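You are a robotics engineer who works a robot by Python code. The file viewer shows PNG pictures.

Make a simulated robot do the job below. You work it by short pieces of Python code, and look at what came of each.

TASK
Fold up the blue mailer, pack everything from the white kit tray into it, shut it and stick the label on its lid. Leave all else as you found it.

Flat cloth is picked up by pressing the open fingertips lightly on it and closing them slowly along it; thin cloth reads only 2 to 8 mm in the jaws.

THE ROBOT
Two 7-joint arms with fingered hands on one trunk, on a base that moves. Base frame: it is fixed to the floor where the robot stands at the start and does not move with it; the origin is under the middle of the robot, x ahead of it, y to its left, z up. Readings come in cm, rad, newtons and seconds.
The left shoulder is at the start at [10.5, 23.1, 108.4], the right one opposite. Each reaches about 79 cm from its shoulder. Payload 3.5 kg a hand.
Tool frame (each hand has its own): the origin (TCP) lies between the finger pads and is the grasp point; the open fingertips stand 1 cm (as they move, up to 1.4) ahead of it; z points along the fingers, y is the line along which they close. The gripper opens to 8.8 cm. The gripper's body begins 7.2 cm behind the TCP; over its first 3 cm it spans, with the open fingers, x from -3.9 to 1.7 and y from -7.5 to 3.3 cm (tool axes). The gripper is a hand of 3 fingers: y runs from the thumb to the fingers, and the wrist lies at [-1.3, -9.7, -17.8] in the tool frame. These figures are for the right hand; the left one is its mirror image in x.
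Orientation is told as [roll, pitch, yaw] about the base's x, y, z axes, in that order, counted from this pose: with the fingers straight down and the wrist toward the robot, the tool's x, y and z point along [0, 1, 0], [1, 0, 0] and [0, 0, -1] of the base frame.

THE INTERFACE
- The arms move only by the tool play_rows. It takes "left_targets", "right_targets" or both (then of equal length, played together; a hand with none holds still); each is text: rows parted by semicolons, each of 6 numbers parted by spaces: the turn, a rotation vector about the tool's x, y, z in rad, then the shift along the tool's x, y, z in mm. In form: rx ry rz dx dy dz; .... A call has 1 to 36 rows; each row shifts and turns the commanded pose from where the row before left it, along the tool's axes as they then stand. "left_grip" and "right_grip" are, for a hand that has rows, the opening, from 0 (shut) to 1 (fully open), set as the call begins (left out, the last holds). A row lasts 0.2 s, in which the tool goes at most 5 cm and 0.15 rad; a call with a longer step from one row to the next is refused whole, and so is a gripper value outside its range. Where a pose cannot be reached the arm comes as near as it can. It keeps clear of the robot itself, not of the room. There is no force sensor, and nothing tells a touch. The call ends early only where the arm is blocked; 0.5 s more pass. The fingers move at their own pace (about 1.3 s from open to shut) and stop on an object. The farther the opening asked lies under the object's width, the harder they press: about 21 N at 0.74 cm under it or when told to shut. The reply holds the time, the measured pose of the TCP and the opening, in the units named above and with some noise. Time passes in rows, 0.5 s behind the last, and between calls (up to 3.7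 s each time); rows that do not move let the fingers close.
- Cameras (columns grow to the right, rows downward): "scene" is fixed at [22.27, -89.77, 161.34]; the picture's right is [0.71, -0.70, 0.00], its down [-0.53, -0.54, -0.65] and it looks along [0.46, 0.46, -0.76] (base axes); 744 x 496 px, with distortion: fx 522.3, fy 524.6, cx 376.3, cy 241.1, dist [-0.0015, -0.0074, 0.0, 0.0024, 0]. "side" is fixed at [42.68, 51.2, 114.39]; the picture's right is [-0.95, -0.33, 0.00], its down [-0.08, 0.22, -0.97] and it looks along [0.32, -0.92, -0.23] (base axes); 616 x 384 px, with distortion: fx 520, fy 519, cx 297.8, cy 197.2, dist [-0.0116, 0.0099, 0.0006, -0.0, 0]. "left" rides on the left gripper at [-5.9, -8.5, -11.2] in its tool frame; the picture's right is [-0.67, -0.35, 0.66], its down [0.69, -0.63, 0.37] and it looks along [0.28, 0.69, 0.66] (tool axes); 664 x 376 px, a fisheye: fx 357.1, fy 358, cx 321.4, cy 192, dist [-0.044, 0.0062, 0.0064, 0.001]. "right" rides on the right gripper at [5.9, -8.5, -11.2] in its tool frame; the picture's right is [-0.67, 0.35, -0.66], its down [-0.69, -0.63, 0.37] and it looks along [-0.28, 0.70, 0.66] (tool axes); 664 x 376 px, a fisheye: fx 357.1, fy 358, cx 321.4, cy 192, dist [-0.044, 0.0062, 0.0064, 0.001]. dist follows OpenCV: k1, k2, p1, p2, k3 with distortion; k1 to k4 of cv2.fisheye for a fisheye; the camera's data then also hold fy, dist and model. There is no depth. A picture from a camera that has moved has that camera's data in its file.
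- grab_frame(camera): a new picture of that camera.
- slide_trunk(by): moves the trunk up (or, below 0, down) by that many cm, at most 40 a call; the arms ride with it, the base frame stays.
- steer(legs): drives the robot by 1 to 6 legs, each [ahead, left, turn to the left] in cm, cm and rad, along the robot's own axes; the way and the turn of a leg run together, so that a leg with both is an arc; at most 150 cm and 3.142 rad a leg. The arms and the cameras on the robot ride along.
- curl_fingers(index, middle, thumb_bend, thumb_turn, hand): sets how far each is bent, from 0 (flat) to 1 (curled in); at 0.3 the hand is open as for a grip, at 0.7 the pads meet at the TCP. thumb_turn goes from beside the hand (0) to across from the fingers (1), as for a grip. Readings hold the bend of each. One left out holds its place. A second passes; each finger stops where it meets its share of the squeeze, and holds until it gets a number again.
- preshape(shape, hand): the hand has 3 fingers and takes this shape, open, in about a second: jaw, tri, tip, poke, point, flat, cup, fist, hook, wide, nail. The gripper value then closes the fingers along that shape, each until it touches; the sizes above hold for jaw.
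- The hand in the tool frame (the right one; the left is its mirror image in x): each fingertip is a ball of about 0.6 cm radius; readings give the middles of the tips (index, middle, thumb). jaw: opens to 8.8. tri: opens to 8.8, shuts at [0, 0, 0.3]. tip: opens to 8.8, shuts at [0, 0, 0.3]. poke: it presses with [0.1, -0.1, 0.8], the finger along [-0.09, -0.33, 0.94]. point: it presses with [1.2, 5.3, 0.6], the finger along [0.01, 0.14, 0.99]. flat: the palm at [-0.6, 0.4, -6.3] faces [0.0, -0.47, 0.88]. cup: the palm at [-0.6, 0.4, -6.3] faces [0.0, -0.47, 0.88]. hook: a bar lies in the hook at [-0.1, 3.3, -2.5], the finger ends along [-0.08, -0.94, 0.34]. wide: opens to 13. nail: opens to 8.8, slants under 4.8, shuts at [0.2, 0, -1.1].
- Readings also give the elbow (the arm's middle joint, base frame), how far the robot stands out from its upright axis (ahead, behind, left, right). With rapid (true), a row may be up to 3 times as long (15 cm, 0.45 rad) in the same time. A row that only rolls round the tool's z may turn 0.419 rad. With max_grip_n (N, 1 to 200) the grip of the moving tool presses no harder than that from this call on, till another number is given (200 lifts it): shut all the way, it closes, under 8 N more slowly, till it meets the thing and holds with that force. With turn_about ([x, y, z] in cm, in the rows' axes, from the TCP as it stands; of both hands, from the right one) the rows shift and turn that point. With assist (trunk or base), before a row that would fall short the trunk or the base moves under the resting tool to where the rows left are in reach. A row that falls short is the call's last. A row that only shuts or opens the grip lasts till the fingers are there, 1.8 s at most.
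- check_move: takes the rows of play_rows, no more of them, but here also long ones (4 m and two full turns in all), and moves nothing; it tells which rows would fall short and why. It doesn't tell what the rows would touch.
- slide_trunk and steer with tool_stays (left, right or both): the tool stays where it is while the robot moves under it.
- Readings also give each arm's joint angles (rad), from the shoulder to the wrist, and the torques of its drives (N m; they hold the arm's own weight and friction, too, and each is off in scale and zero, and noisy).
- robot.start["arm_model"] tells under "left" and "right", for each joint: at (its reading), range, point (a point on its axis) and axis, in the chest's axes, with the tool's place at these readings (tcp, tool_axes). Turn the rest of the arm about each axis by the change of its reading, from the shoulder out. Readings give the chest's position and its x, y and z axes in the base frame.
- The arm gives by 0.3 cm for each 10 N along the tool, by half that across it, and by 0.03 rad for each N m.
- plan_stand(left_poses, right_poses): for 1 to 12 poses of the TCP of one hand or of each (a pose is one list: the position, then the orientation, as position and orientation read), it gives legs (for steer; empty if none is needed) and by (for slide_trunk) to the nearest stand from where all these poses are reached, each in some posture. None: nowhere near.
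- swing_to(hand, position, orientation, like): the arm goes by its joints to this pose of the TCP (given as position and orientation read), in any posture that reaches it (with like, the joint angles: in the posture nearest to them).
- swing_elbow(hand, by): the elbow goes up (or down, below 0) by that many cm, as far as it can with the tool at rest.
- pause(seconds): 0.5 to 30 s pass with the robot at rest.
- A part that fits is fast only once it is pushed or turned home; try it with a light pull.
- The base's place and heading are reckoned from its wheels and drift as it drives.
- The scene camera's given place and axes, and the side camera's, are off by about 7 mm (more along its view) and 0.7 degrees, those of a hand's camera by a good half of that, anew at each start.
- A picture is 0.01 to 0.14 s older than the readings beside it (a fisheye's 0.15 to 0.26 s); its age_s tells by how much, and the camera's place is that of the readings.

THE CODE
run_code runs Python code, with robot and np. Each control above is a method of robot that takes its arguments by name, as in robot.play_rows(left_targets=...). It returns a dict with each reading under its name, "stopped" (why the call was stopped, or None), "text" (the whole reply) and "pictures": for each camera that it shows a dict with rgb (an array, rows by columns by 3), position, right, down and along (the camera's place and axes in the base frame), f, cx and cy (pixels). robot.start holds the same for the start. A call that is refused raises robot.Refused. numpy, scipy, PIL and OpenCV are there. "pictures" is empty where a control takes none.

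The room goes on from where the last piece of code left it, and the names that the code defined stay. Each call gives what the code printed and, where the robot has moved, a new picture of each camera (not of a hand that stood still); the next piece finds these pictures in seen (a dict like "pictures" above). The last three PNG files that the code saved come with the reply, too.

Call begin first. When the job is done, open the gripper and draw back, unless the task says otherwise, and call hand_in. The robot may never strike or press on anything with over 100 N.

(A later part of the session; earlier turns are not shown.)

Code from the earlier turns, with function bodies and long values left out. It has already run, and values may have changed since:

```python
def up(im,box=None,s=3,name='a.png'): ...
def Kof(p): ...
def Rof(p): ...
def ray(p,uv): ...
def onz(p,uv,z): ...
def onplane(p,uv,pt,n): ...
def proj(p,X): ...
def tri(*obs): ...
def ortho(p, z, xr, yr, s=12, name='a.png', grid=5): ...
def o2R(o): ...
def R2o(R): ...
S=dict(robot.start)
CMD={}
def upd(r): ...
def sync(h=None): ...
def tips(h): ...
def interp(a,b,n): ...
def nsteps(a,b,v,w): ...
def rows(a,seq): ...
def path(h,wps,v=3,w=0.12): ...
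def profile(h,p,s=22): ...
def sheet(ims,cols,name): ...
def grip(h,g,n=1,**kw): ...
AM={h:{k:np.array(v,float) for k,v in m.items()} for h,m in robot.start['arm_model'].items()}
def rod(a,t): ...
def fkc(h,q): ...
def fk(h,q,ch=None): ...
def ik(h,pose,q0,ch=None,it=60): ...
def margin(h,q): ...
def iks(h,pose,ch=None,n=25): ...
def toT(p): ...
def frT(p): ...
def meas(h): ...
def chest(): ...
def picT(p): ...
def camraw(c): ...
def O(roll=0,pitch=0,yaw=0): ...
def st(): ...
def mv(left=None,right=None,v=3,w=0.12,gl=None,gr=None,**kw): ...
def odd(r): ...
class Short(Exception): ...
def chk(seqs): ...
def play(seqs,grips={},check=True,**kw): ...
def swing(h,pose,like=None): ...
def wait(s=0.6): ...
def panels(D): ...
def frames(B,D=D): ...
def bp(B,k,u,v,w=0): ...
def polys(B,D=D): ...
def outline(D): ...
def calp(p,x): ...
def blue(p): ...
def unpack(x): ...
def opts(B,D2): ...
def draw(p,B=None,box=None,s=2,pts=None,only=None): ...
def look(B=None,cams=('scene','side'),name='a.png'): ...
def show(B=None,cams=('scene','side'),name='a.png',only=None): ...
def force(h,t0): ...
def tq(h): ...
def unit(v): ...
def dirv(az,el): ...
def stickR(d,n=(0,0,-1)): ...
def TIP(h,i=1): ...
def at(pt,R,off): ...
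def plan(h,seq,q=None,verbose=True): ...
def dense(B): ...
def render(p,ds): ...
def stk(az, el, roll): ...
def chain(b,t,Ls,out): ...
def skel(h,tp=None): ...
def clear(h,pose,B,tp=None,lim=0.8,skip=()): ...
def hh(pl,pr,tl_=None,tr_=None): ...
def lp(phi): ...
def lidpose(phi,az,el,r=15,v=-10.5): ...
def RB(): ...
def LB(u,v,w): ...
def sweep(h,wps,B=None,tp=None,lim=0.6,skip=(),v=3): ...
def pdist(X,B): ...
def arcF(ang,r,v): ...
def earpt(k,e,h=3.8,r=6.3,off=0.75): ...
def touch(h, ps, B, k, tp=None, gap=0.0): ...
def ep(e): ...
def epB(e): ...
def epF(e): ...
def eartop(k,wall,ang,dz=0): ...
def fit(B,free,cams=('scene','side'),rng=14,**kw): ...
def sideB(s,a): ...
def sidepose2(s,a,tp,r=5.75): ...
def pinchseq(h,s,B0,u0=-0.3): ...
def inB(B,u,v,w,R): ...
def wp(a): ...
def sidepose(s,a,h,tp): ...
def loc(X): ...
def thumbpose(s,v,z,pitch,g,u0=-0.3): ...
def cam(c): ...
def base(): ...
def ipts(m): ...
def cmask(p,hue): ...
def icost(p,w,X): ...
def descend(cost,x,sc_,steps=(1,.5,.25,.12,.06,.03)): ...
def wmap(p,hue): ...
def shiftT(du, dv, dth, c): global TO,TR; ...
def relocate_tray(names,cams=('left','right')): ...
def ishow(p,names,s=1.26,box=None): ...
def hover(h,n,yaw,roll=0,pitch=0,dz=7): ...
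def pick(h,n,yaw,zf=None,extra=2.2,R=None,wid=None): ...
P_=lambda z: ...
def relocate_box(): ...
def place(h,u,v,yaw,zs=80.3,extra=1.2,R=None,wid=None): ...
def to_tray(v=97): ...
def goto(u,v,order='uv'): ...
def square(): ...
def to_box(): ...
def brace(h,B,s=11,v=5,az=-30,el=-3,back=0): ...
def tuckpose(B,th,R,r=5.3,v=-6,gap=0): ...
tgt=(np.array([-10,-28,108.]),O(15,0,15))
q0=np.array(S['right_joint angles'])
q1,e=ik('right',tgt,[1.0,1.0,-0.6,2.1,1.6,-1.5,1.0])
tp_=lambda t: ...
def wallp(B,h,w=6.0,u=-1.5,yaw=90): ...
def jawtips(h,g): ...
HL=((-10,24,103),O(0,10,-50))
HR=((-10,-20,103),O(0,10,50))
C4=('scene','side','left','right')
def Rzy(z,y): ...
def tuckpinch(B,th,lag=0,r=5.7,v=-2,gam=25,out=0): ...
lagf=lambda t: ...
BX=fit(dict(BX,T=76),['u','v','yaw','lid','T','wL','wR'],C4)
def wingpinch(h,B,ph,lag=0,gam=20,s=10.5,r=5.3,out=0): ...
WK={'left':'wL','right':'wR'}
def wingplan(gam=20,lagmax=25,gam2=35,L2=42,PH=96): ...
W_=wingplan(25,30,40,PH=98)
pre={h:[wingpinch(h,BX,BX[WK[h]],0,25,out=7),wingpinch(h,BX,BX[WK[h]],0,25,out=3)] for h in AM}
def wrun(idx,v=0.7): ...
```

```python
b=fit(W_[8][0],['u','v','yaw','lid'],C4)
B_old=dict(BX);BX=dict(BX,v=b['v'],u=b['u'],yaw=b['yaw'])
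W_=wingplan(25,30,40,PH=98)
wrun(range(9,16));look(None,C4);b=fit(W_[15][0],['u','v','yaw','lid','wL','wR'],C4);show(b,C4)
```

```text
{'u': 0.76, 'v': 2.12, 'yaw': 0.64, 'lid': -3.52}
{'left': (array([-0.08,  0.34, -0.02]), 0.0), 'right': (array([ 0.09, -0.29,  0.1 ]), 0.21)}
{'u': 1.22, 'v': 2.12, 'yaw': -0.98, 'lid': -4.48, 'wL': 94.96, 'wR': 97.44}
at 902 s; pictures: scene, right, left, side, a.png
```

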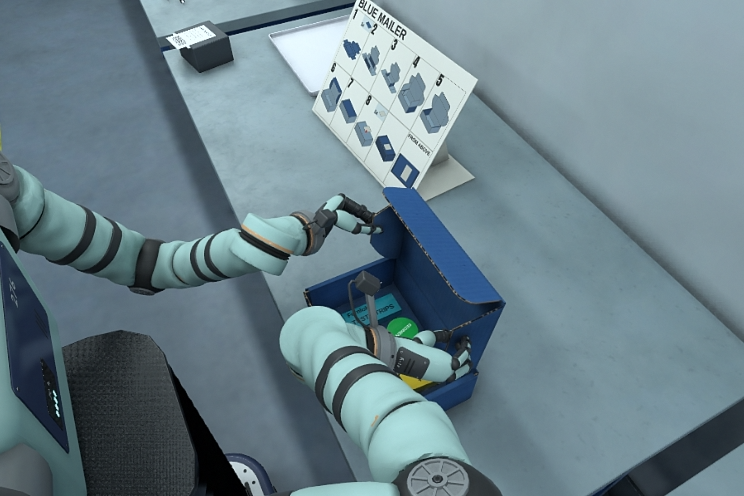

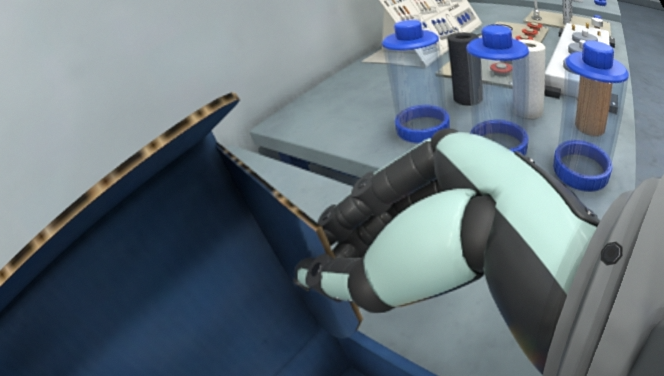

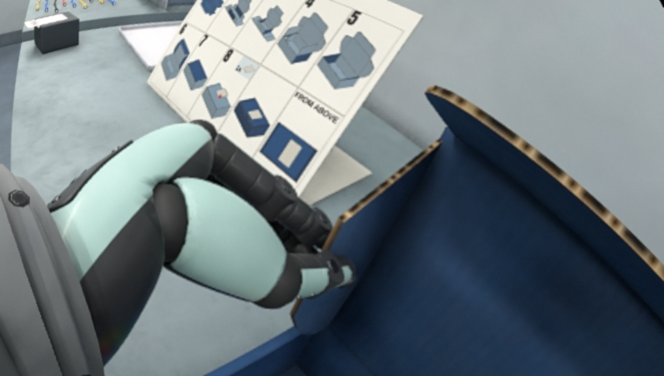

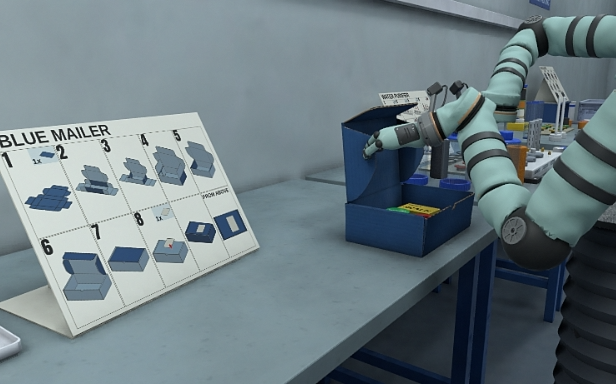

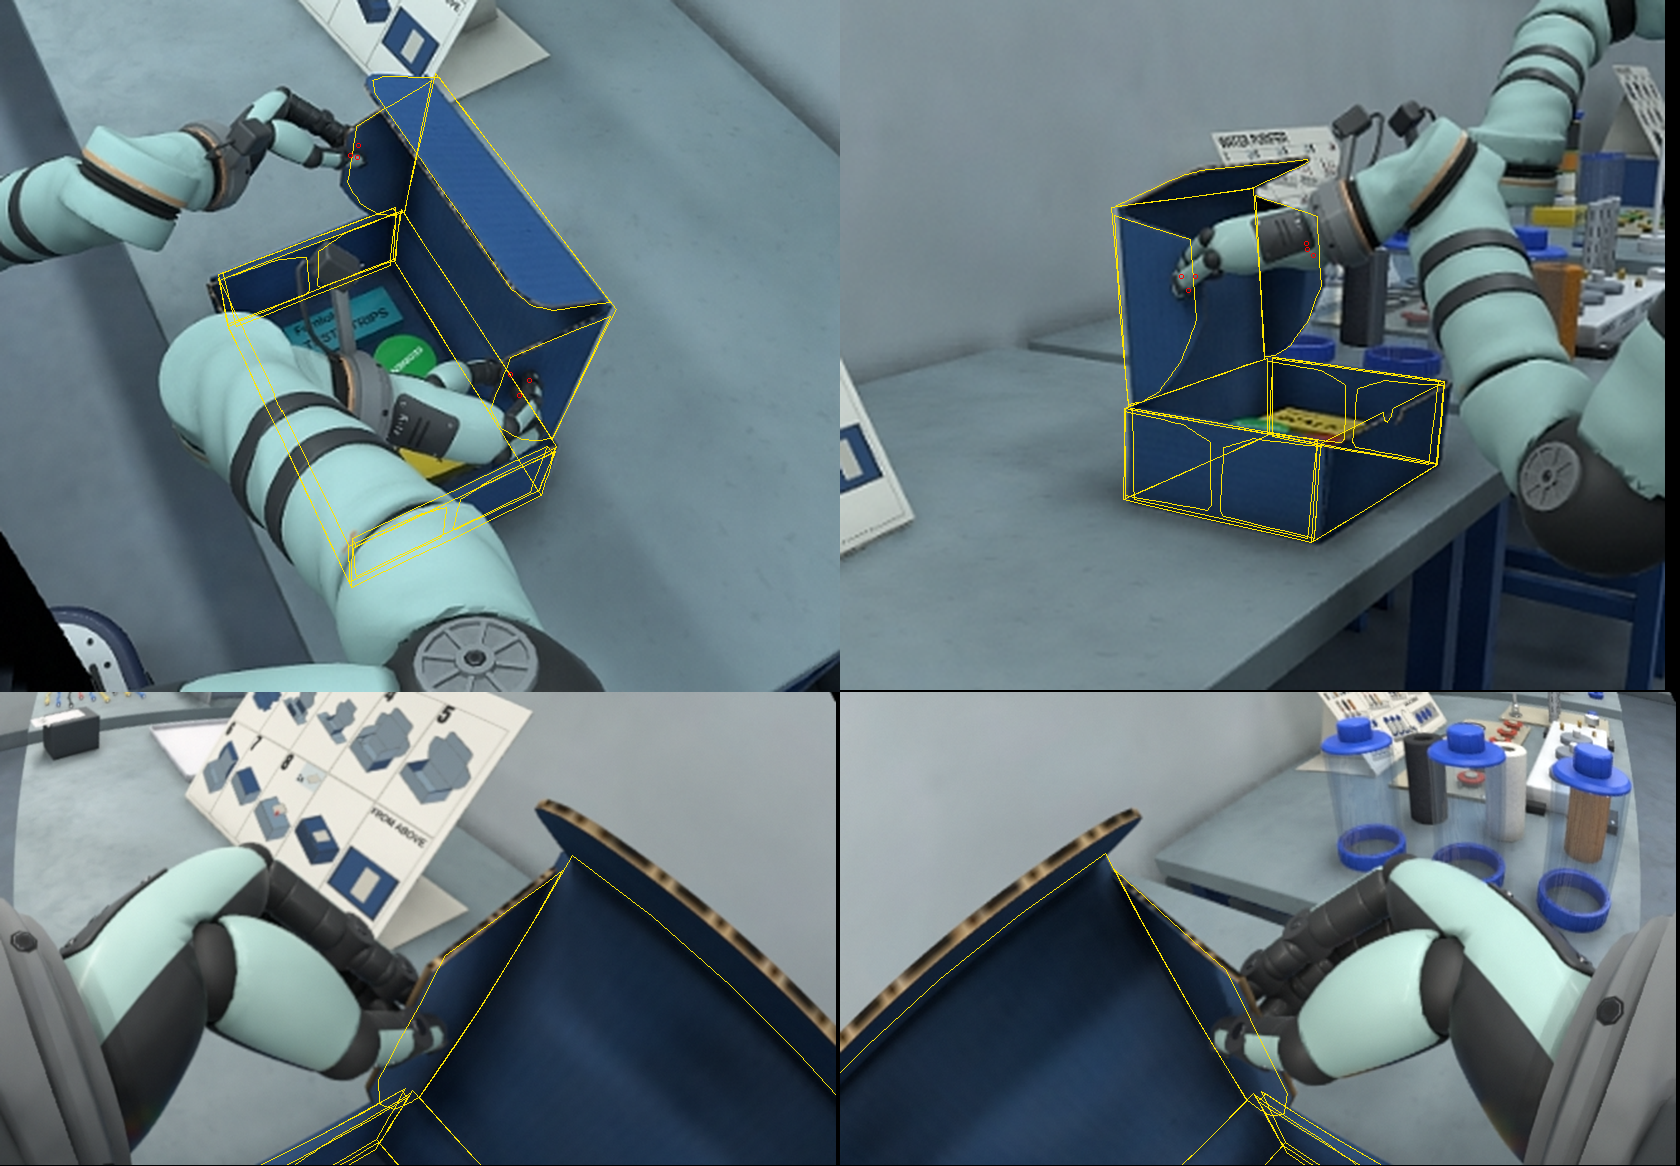

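```python
W_=wingplan(25,32,40,PH=102)
wrun(range(15,21));look(None,C4);b=fit(W_[20][0],['u','v','yaw','lid'],C4);show(dict(b,wL=97,wR=97),C4);st()
```

```text
{'left': (array([-0.11,  0.29,  0.15]), 0.0), 'right': (array([ 0.33, -0.32,  0.35]), 0.31)}
{'u': 0.45, 'v': 2.12, 'yaw': 0.0, 'lid': 14.76}
left [ 1.06 13.45 96.74] [-73.8  -5.3  71.8] err [-0.11  0.29  0.15] w 0.0 q [ 0.34  0.22 -0.72  2.02 -0.45 -1.65  2.89] elb [-35.99  30.29  90.02]
right [ 1.74 -9.22 96.94] [ 73.5  -6.  -70.5] err [ 0.33 -0.32  0.35] w 0.31 q [ 1.67  0.56 -2.12  2.08  2.35  2.64 -0.37] elb [-11.73 -24.89 120.3 ]
at 905 s; pictures: scene, right, left, side, a.png
```

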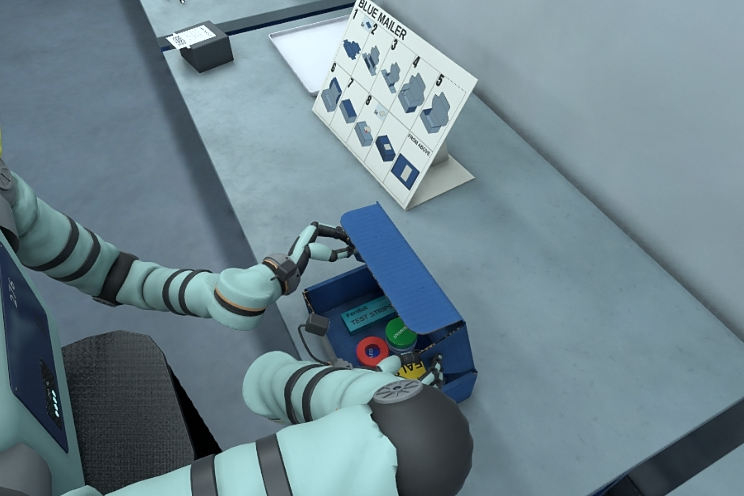

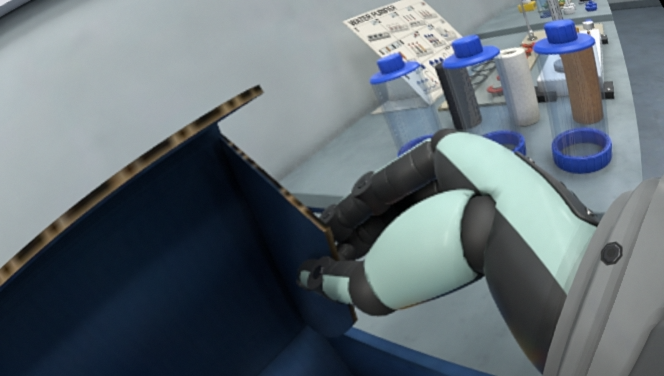

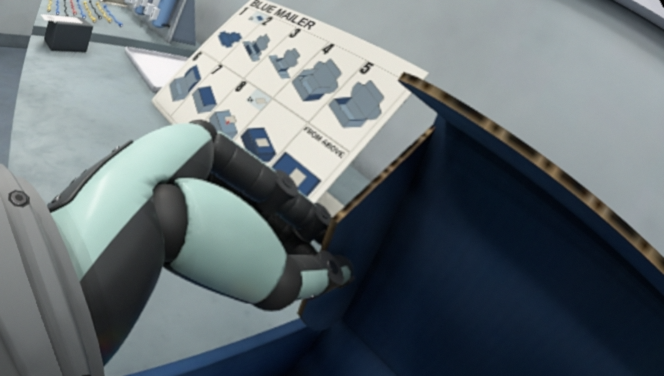

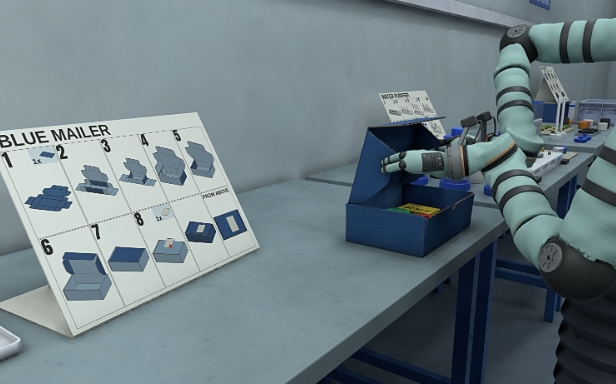

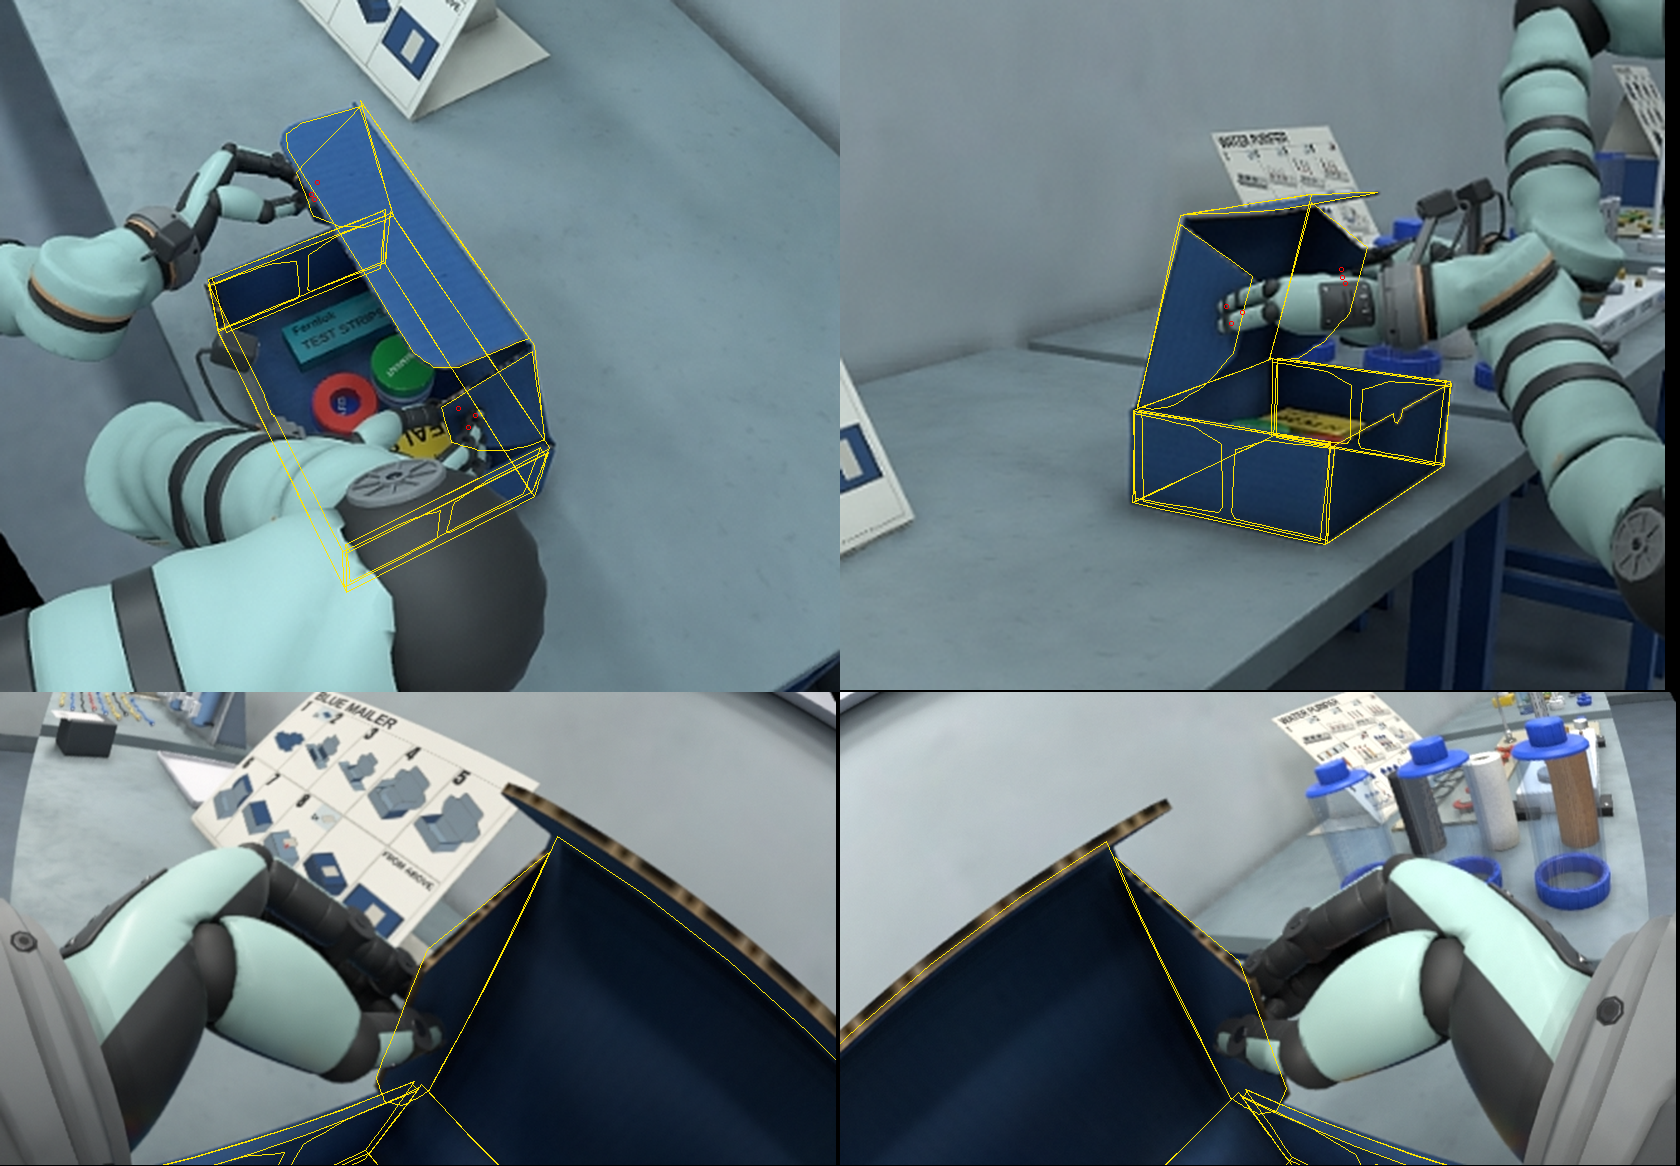

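```python
def tiltseq(L0,L1,PH=102,n=8):
    o={}
    for h in AM:
        R=CMD[h][1];k=WK[h];sg=1 if h=='left' else -1
        o[h]=[at(bp(dict(BX,lid=L,**{k:PH}),k,16.2+10.5,sg*(12.05+5.3),0),R,[0,0,.3]) for L in np.linspace(L0,L1,n+1)[1:]]
    return o
sq=tiltseq(W_[20][0]['lid'],43)
print(chk(sq)[1][:400])
Bq=dict(BX,lid=43,wL=100,wR=100)
for h in AM: print(clear(h,sq[h][-1],Bq,lim=2.5,skip=(WK[h],)))
print(hh(sq['left'][-1],sq['right'][-1]))
```

```text
every row is in reach
left fingertips at the last pose, as now bent (base frame): [[54.9, -49.5, 92.9], [54.4, -49.3, 91.6], [53.8, -50.3, 92.4]]
right fingertips at the last pose, as now bent (base frame): [[47.5, -71.2, 93.1], [47.0, -71.1, 91.8], [47.3, -69.9, 92.5]]
thumb-T 1.5, palm-T 1.9
thumb-T 1.5, palm-T 1.9
('cam', 'cam', np.float64(4.4))
at 905 s; pictures: scene, side
```

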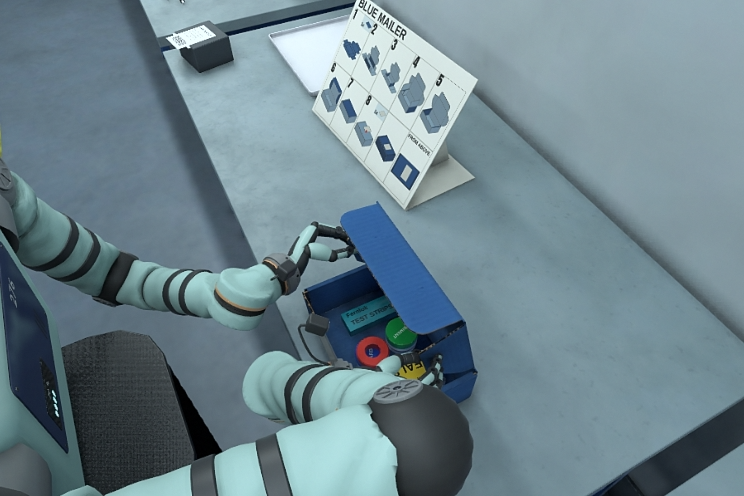

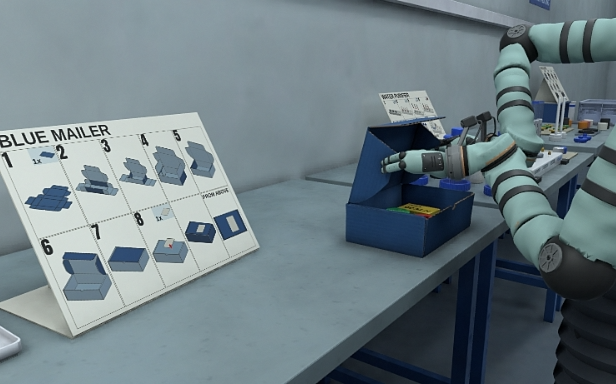

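```python
mv(left=sq['left'],right=sq['right'],v=0.6);wait()
look(None,C4);b=fit(dict(Bq,lid=40),['u','v','yaw','lid','T'],C4);show(b,C4);st()
```

```text
{'u': 0.82, 'v': 2.12, 'yaw': 0.14, 'lid': 40.0, 'T': 69.52}
left [-1.57 13.31 92.79] [-73.7  -5.5  71.7] err [0.03 0.19 0.14] w 0.0 q [ 0.21  0.21 -0.77  1.98 -0.6  -1.56  2.95] elb [-40.05  30.1   89.24]
right [-1.23 -9.28 92.89] [ 73.4  -6.2 -70.8] err [ 0.13 -0.35  0.24] w 0.27 q [ 1.64  0.41 -2.24  2.04  2.29  2.79 -0.33] elb [-11.74 -20.99 117.94]
at 910 s; pictures: scene, right, left, side, a.png
```

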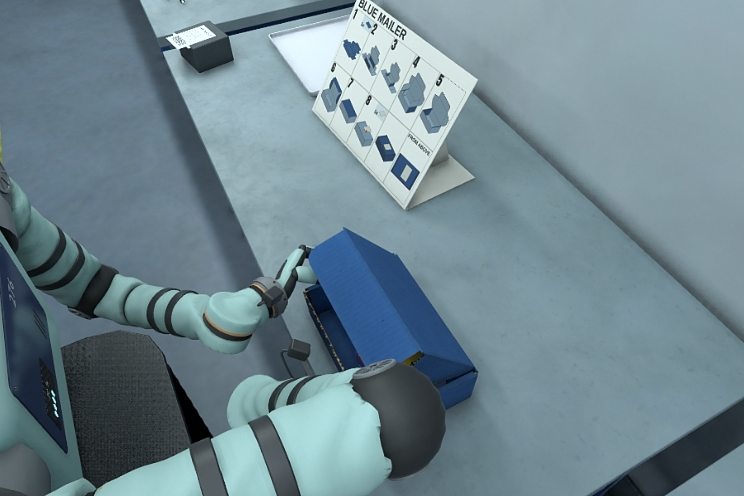

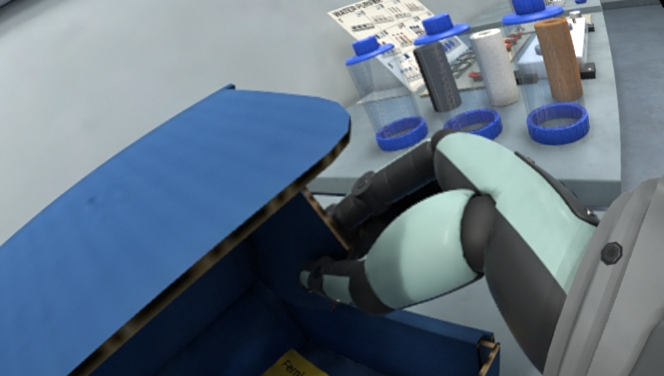

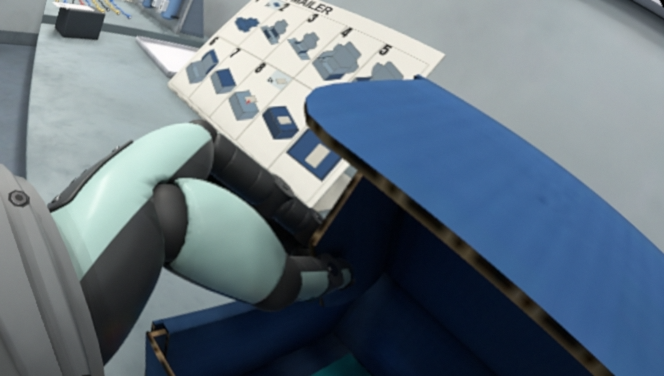

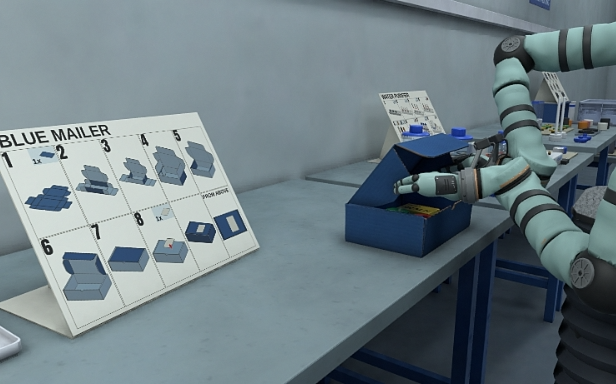

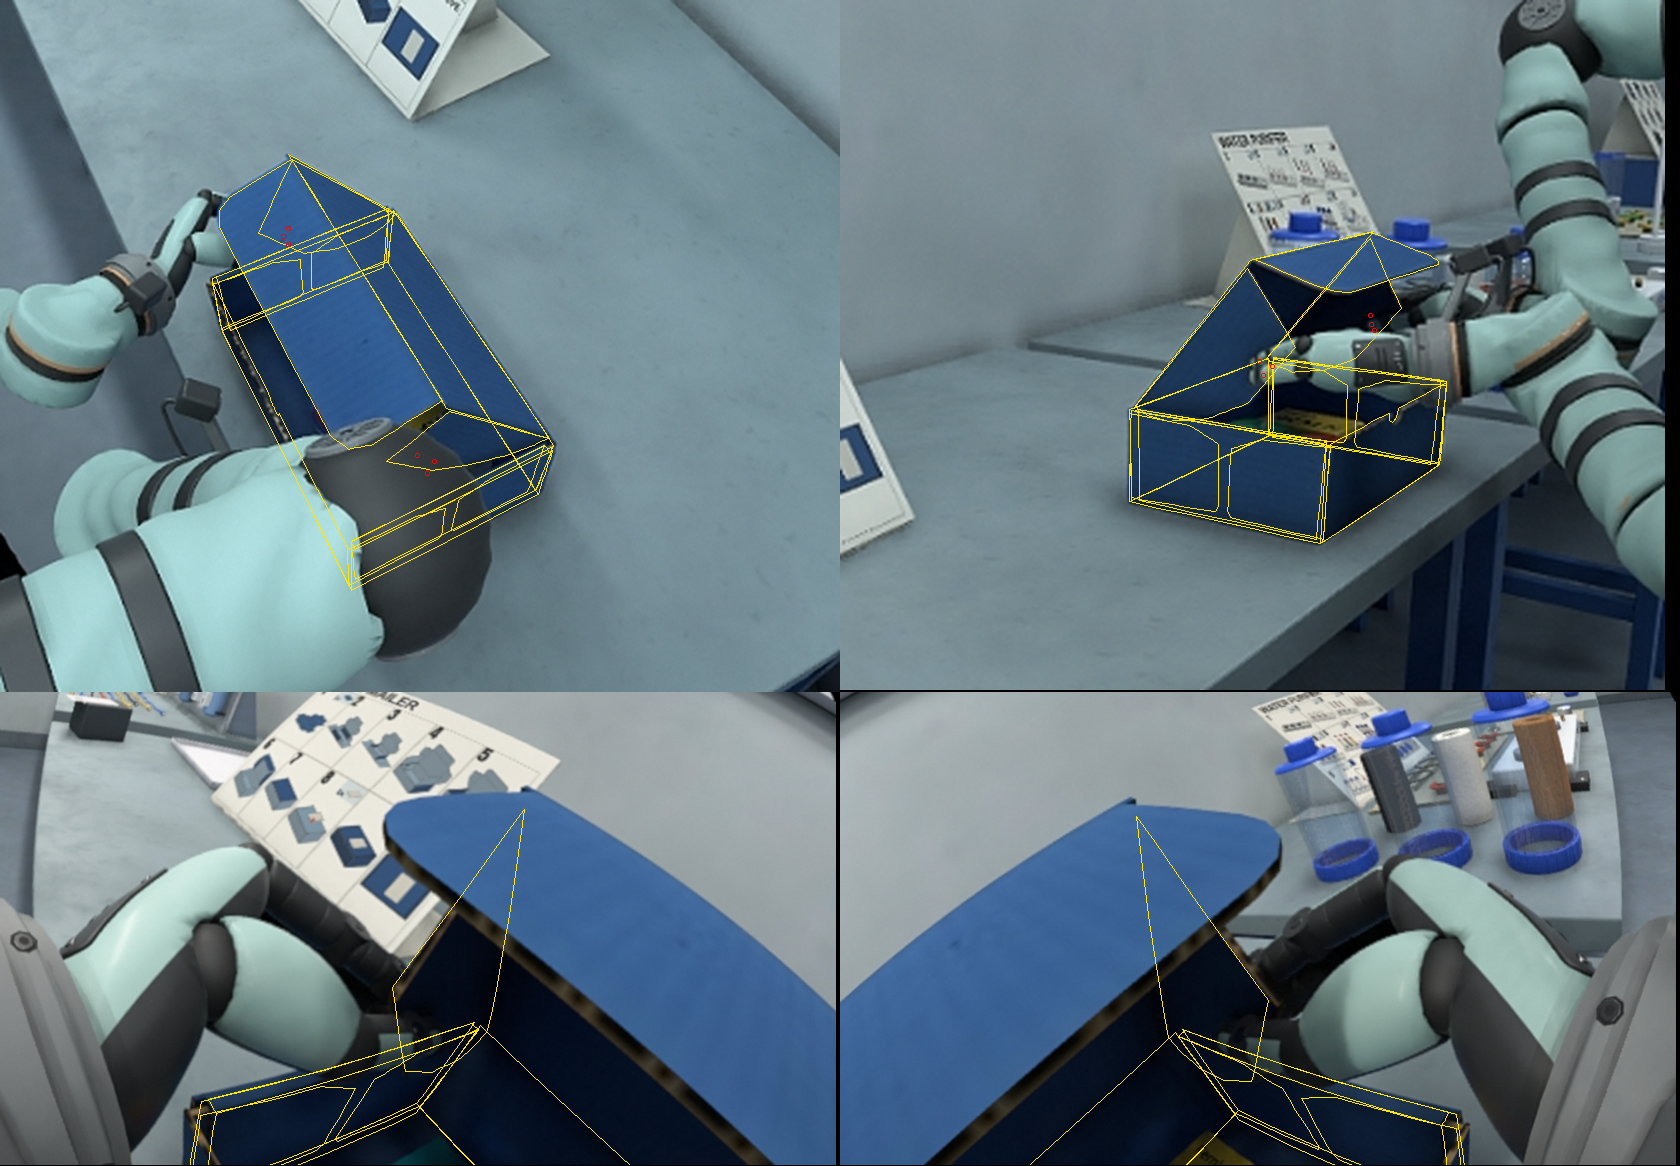

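```python
sq=tiltseq(43,47,n=3);mv(left=sq['left'],right=sq['right'],v=0.5)
sg={'left':1,'right':-1}
def rel(h,d,R=None): return (CMD[h][0]+np.array(d,float)*[1,sg[h],1],CMD[h][1] if R is None else R)
mv(left=rel('left',[0,1.0,0]),right=rel('right',[0,1.0,0]),v=0.3)
play({h:[CMD[h]] for h in AM},{'left':.22,'right':.22},max_grip_n=200);wait(0.5)
out_={h:[rel(h,[-3.5,0.3,-0.3]),rel(h,[-5,5,0])] for h in AM}
print(chk({h:path(h,out_[h],1) for h in AM})[1][:400])
mv(left=out_['left'],right=out_['right'],v=1);wait()
look(None,C4);b=fit(dict(b,lid=40,wL=90,wR=90),['u','v','yaw','lid','T'],C4);show(b,C4);st()
```

```text
every row is in reach
left fingertips at the last pose, as now bent (base frame): [[52.6, -41.1, 92.3], [52.3, -40.8, 90.9], [50.5, -43.4, 91.5]]
right fingertips at the last pose, as now bent (base frame): [[40.5, -76.0, 92.4], [40.1, -76.0, 91.1], [40.2, -72.8, 91.7]]
{'u': 1.2, 'v': 2.24, 'yaw': -0.1, 'lid': 29.04, 'T': 66.48}
left [-6.7  19.39 91.66] [-73.1  -5.3  71.4] err [ 0.2   0.26 -0.23] w 1.84 q [-0.1   0.25 -0.62  2.18 -0.74 -1.27  2.78] elb [-49.64  31.49  88.9 ]
right [ -6.28 -15.05  91.95] [ 73.5  -6.  -70.3] err [ 0.38 -0.11  0.06] w 2.0 q [ 1.73  0.27 -2.54  2.21  2.39  2.88  0.03] elb [-11.92 -17.19 118.89]
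at 917 s; pictures: scene, right, left, side, a.png
```

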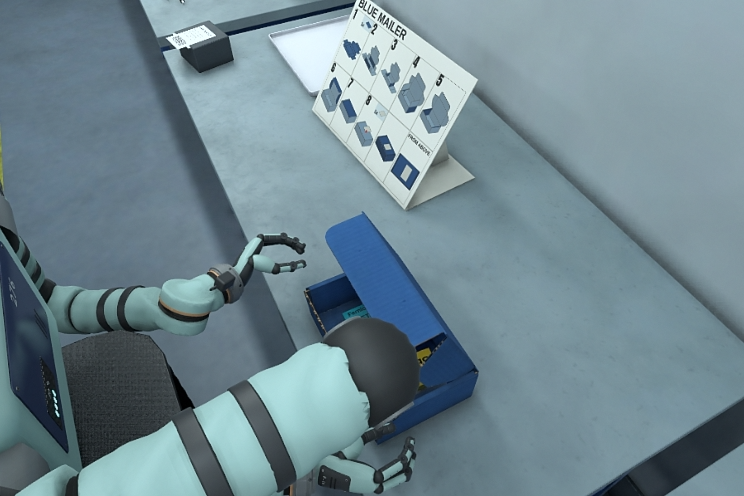

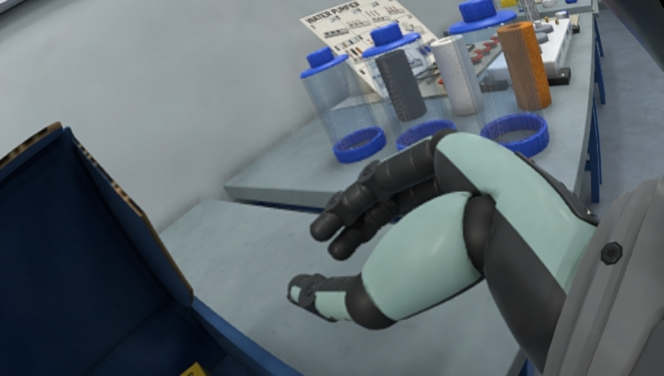

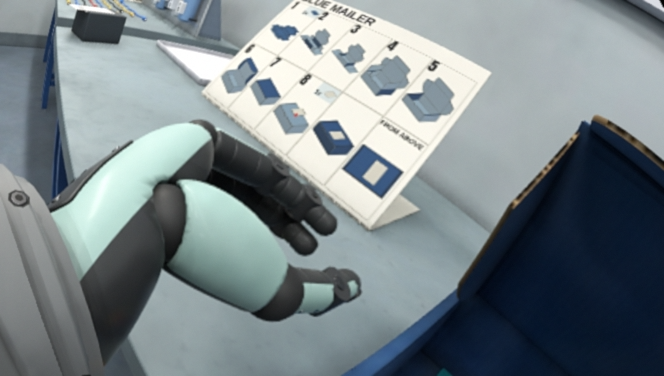

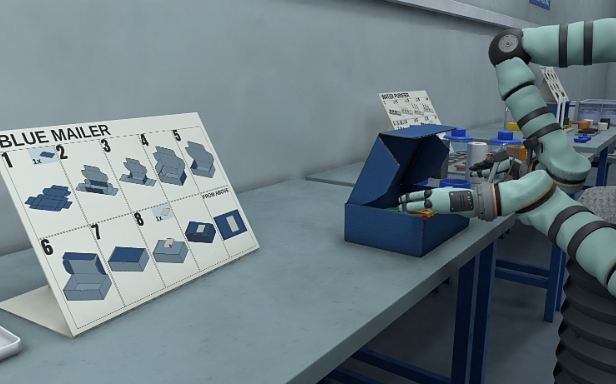

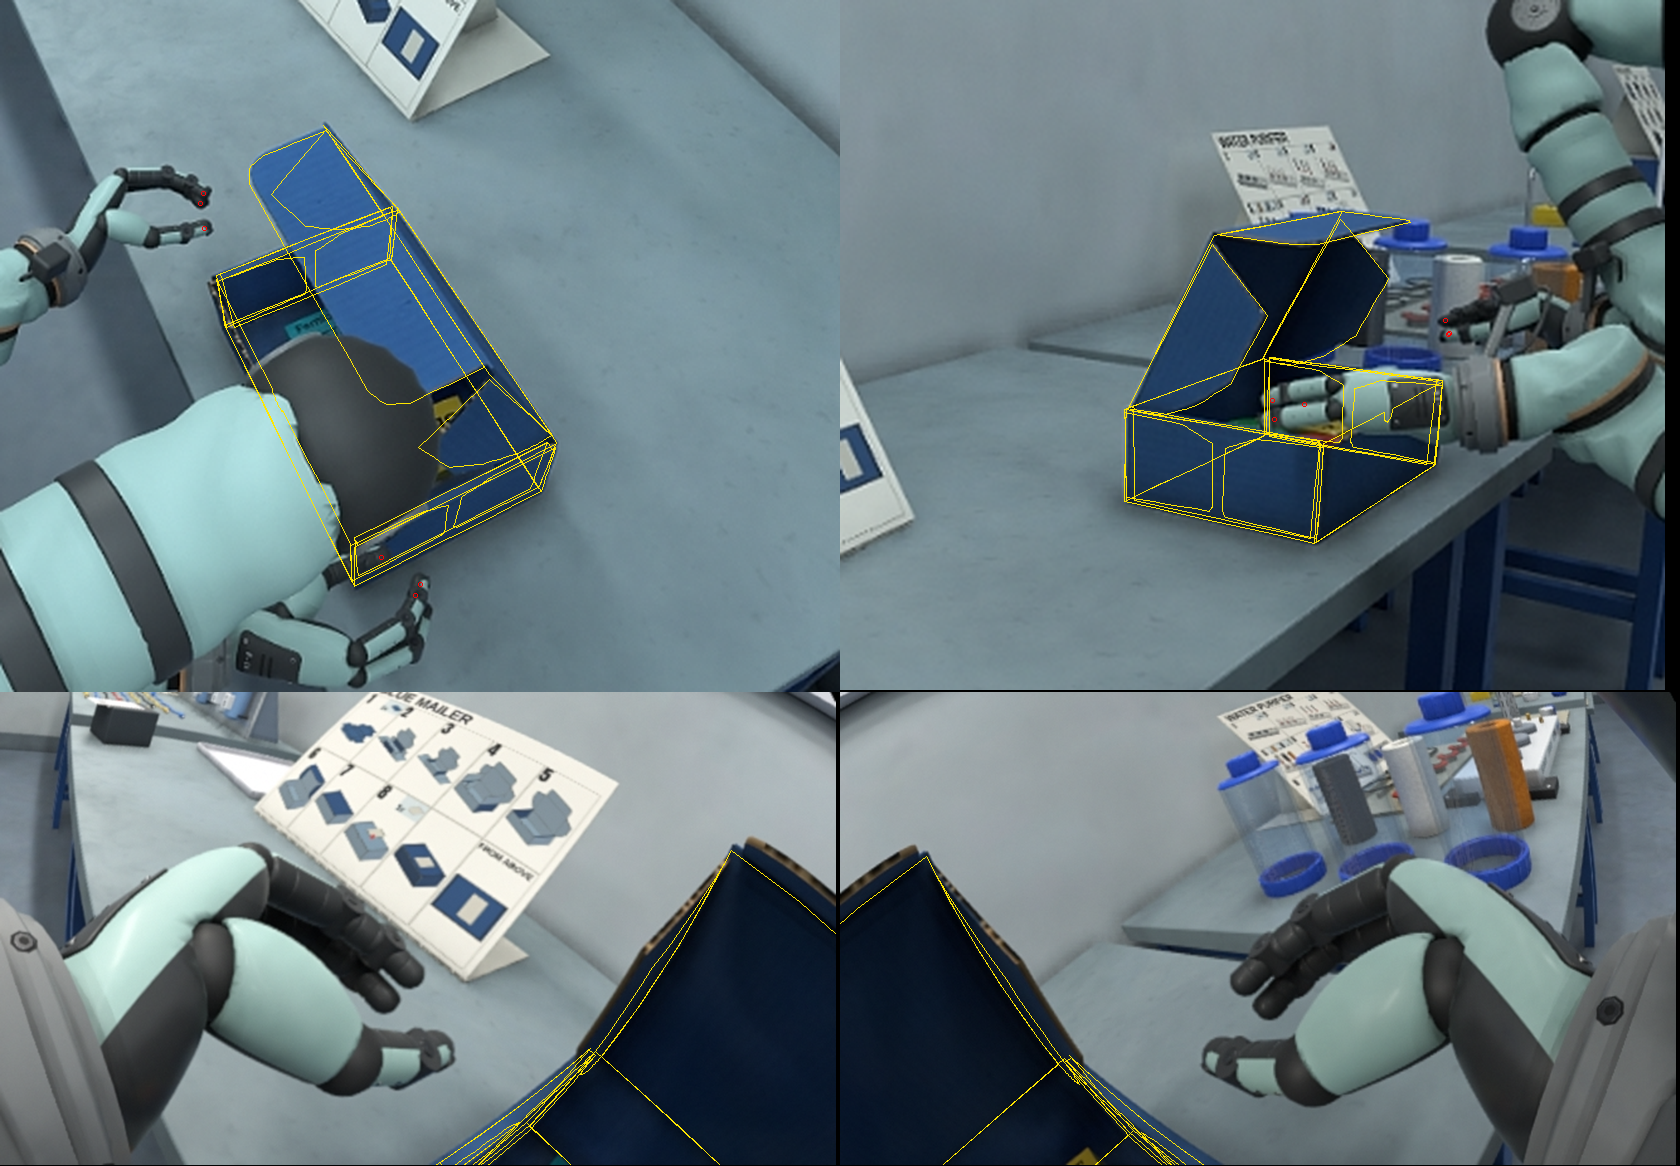

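```python
BX=dict(b,u=0.95)
mid={h:(np.array([-6,2+sg[h]*24,100.]),O(-sg[h]*55,-10,-sg[h]*25)) for h in AM}
wps={'left':[mid['left'],HL],'right':[mid['right'],HR]}
for h in AM: print(sweep(h,wps[h],lim=2))
print(chk({h:path(h,wps[h]) for h in AM})[1][:500])
mv(left=wps['left'],right=wps['right'],v=2.5);wait();st()
look(None,C4);BX=fit(BX,['u','v','yaw','lid','T','wL','wR'],C4);show(BX,C4)
```

```text
[(0, 'wrist-torso 1.6'), (1, 'wrist-torso 1.9')]
[(0, 'wrist-torso 1.8')]
right hand would fall short: row 1, 2, 3, 4, 5, 20, 21, 22, 23, 24 (row 1: joint 3, 6 at its end (1 is at the shoulder); short by 0.6 cm and 0.087 rad; another posture of the arm reaches the last pose; with assist the robot looks for a place from which the rows are in reach)
left fingertips at the last pose, as now bent (base frame): [[50.1, -38.0, 102.2], [51.3, -37.4, 102.3], [49.4, -34.9, 102.8]]
right fingertips at the last pose, as now bent (base frame): [[36.2, -76.8, 102.4], [36.8, -78.1,
Traceback (most recent call last):
  File "code108", line 6, in <module>
    mv(left=wps['left'],right=wps['right'],v=2.5);wait();st()
    ~~^^^^^^^^^^^^^^^^^^^^^^^^^^^^^^^^^^^^^^^^^^^
  File "code8", line 26, in mv
    return play(seqs,{'left':gl,'right':gr},**kw)
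  File "code10", line 20, in play
    if not ok: raise Short('check: '+t[:900])
               ^^^^^^^^^^^^^^^^^^^^^^^^^^^^^^
Short: check: right hand would fall short: row 1, 2, 3, 4, 5, 20, 21, 22, 23, 24 (row 1: joint 3, 6 at its end (1 is at the shoulder); short by 0.6 cm and 0.087 rad; another posture of the arm reaches the last pose; with assist the robot looks for a place from which the rows are in reach)
left fingertips at the last pose, as now bent (base frame): [[50.1, -38.0, 102.2], [51.3, -37.4, 102.3], [49.4, -34.9, 102.8]]
right fingertips at the last pose, as now bent (base frame): [[36.2, -76.8, 102.4], [36.8, -78.1, 102.4], [33.7, -78.8, 103.1]]
at 917 s; pictures: scene, side
```

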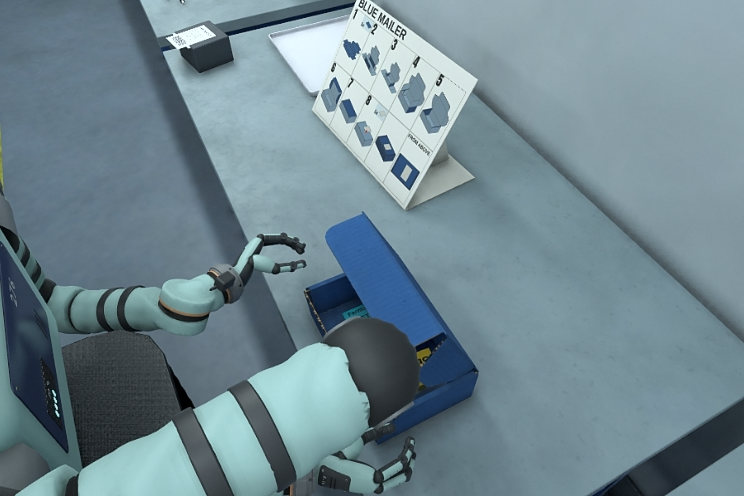

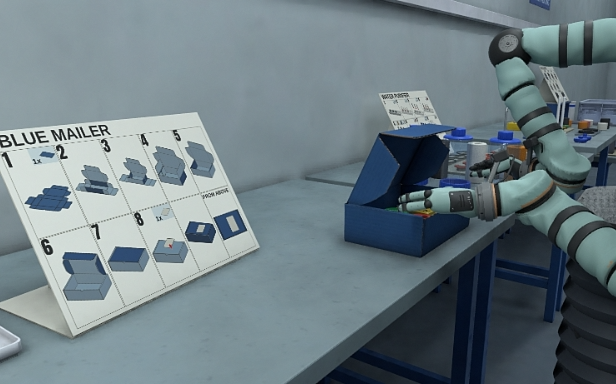

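```python
for h in AM: print(h,[np.degrees(R2o(W_[i][1][h][1])).round(0) for i in(0,4,8,12,15)])
Rr_=lambda i:W_[i][1]['right'][1]
opts_=[[((-3,-17,96),Rr_(15)),((-1,-19,99),Rr_(8)),((0,-22,102),Rr_(0))],
       [((-4,-16,97),CMD['right'][1]),((-1,-19,100),Rr_(8)),((0,-22,102),Rr_(0))],
       [((-2,-18,94),Rr_(10)),((0,-22,102),Rr_(0))]]
for o in opts_:
    print(sweep('right',o,lim=2),chk({'right':path('right',o)})[1][:260]);print(chk({'right':path('right',o+[HR])})[1][:260])
```

```text
left [array([-65.,   6.,   5.]), array([-62.,   5.,  31.]), array([-61.,   4.,  48.]), array([-60.,   3.,  61.]), array([-59.,   2.,  71.])]
right [array([ 64.,   6., -10.]), array([ 62.,   5., -34.]), array([ 60.,   4., -50.]), array([ 60.,   3., -61.]), array([ 59.,   2., -69.])]
[] every row is in reach
right fingertips at the last pose, as now bent (base frame): [[45.5, -83.7, 102.2], [45.0, -84.1, 101.0], [42.6, -82.3, 102.1]]
right hand would fall short: row 25 (row 25: joint 3, 7 at its end (1 is at the shoulder); short by 0.6 cm and 0.052 rad; another posture of the arm reaches the last pose; with assist the robot looks for a place from which the rows are in reach)
right fingerti
[] every row is in reach
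right fingertips at the last pose, as now bent (base frame): [[45.5, -83.7, 102.2], [45.0, -84.1, 101.0], [42.6, -82.3, 102.1]]
right hand would fall short: row 25 (row 25: joint 3, 7 at its end (1 is at the shoulder); short by 0.6 cm and 0.052 rad; another posture of the arm reaches the last pose; with assist the robot looks for a place from which the rows are in reach)
right fingerti
[] every row is in reach
right fingertips at the last pose, as now bent (base frame): [[45.5, -83.7, 102.2], [45.0, -84.1, 101.0], [42.6, -82.3, 102.1]]
right hand would fall short: row 24 (row 24: joint 3, 7 at its end (1 is at the shoulder); short by 0.9 cm and 0.122 rad; another posture of the arm reaches the last pose; with assist the robot looks for a place from which the rows are in reach)
right fingerti
at 917 s; pictures: scene, side
```

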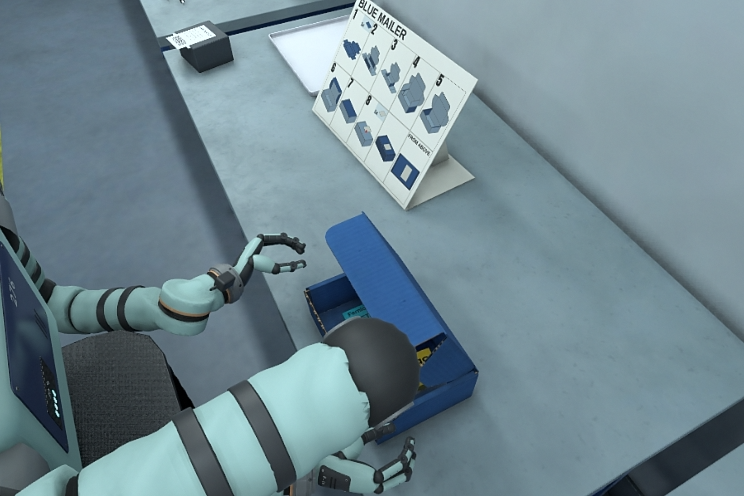

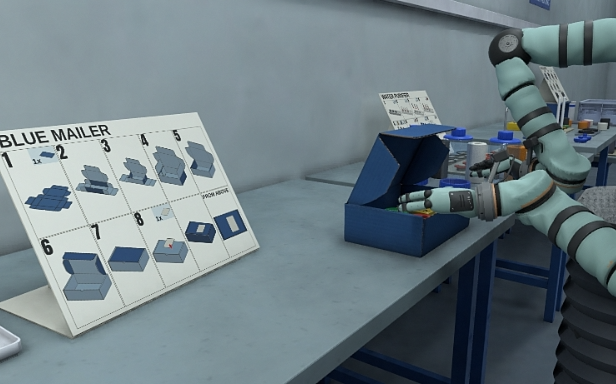

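```python
mv(left=wps['left'],v=2.5)
mv(right=opts_[0]+[((-2,-27,112),Rr_(0))],v=2.5);st()
tgt=(np.array([-6,-27,110.]),O(25,0,20))
q0=np.array(S['right_joint angles']);q1,e=ik('right',tgt,[0.8,1.3,-0.5,2.1,1.9,-1.2,0.8]);print(q0,q1,e)
for f in np.linspace(0,1,9):
    p,R,pts,_=fk('right',q0+(q1-q0)*f);print(p.round(0),pts[3].round(0),clear('right',(p,R),BX,lim=6))
```

```text
Traceback (most recent call last):
  File "code110", line 2, in <module>
    mv(right=opts_[0]+[((-2,-27,112),Rr_(0))],v=2.5);st()
    ~~^^^^^^^^^^^^^^^^^^^^^^^^^^^^^^^^^^^^^^^^^^^^^^
  File "code8", line 26, in mv
    return play(seqs,{'left':gl,'right':gr},**kw)
  File "code10", line 20, in play
    if not ok: raise Short('check: '+t[:900])
               ^^^^^^^^^^^^^^^^^^^^^^^^^^^^^^
Short: check: right hand would fall short: row 17 (row 17: joint 7 at its end (1 is at the shoulder); short by 1.8 cm and 0.0 rad; another posture of the arm reaches the last pose; with assist the robot looks for a place from which the rows are in reach)
right fingertips at the last pose, as now bent (base frame): [[41.9, -87.6, 112.2], [41.4, -88.1, 111.0], [38.9, -86.3, 112.1]]
at 923 s; pictures: scene, left, side
```

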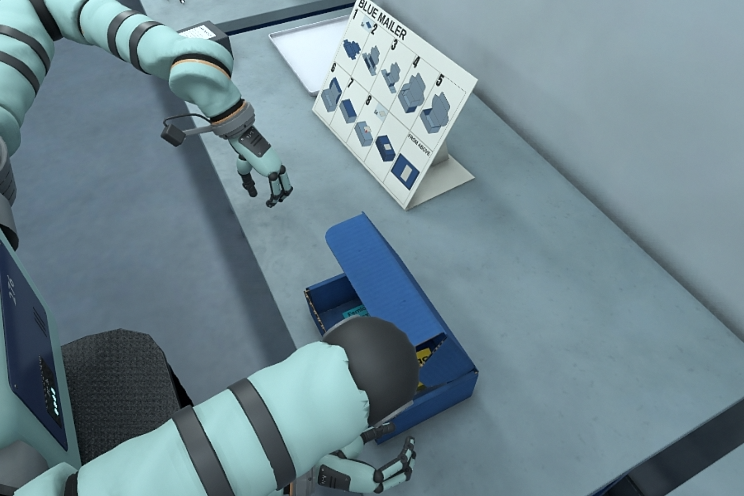

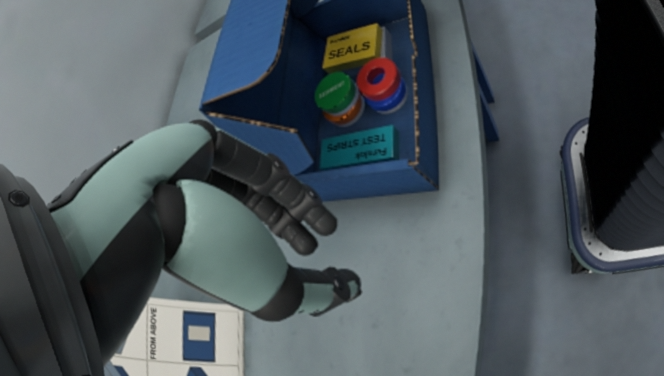

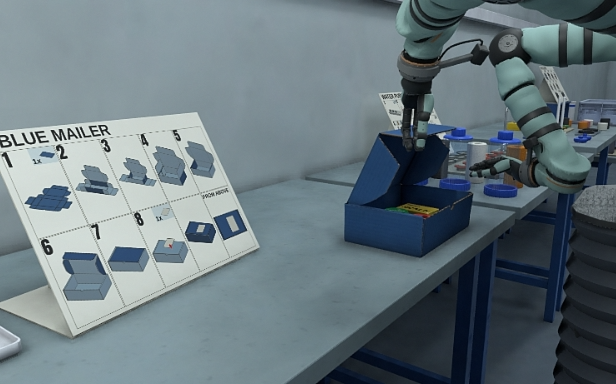

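```python
mv(right=opts_[0],v=2.5);st()
tgt=(np.array([-6,-27,110.]),O(25,0,20))
q0=np.array(S['right_joint angles']);q1,e=ik('right',tgt,[0.8,1.3,-0.5,2.1,1.9,-1.2,0.8]);print(q0,q1,e)
for f in np.linspace(0,1,9):
    p,R,pts,_=fk('right',q0+(q1-q0)*f);print(p.round(0),pts[3].round(0),clear('right',(p,R),BX,lim=6))
```

```text
left [ -9.85  24.05 102.92] [ -0.3  10.1 -49.8] err [ 0.15  0.05 -0.08] w 1.84 q [ 1.37  1.5  -1.21  2.24 -1.83  1.15  3.  ] elb [-30.52  52.43 125.58]
right [  0.28 -21.96 101.88] [ 63.7   5.3 -10.1] err [ 0.28  0.04 -0.12] w 2.0 q [ 1.36  1.67 -1.77  2.06  1.3   0.2   1.47] elb [-31.79 -49.64 125.92]
[ 1.36  1.67 -1.77  2.06  1.3   0.2   1.47] [ 0.31  1.77 -0.11  2.03  2.33 -0.99  0.51] 0.00042192915366788064
[ -0. -22. 102.] [-32. -50. 126.] 
[  1. -23. 103.] [-33. -50. 125.] 
[  1. -24. 103.] [-33. -50. 125.] 
[  1. -24. 104.] [-34. -50. 125.] 
[  0. -25. 104.] [-35. -51. 124.] 
[ -1. -26. 106.] [-36. -51. 124.] 
[ -2. -26. 107.] [-36. -51. 125.] 
[ -4. -27. 108.] [-37. -51. 125.] 
[ -6. -27. 110.] [-38. -51. 125.]
at 927 s; pictures: scene, right, side
```

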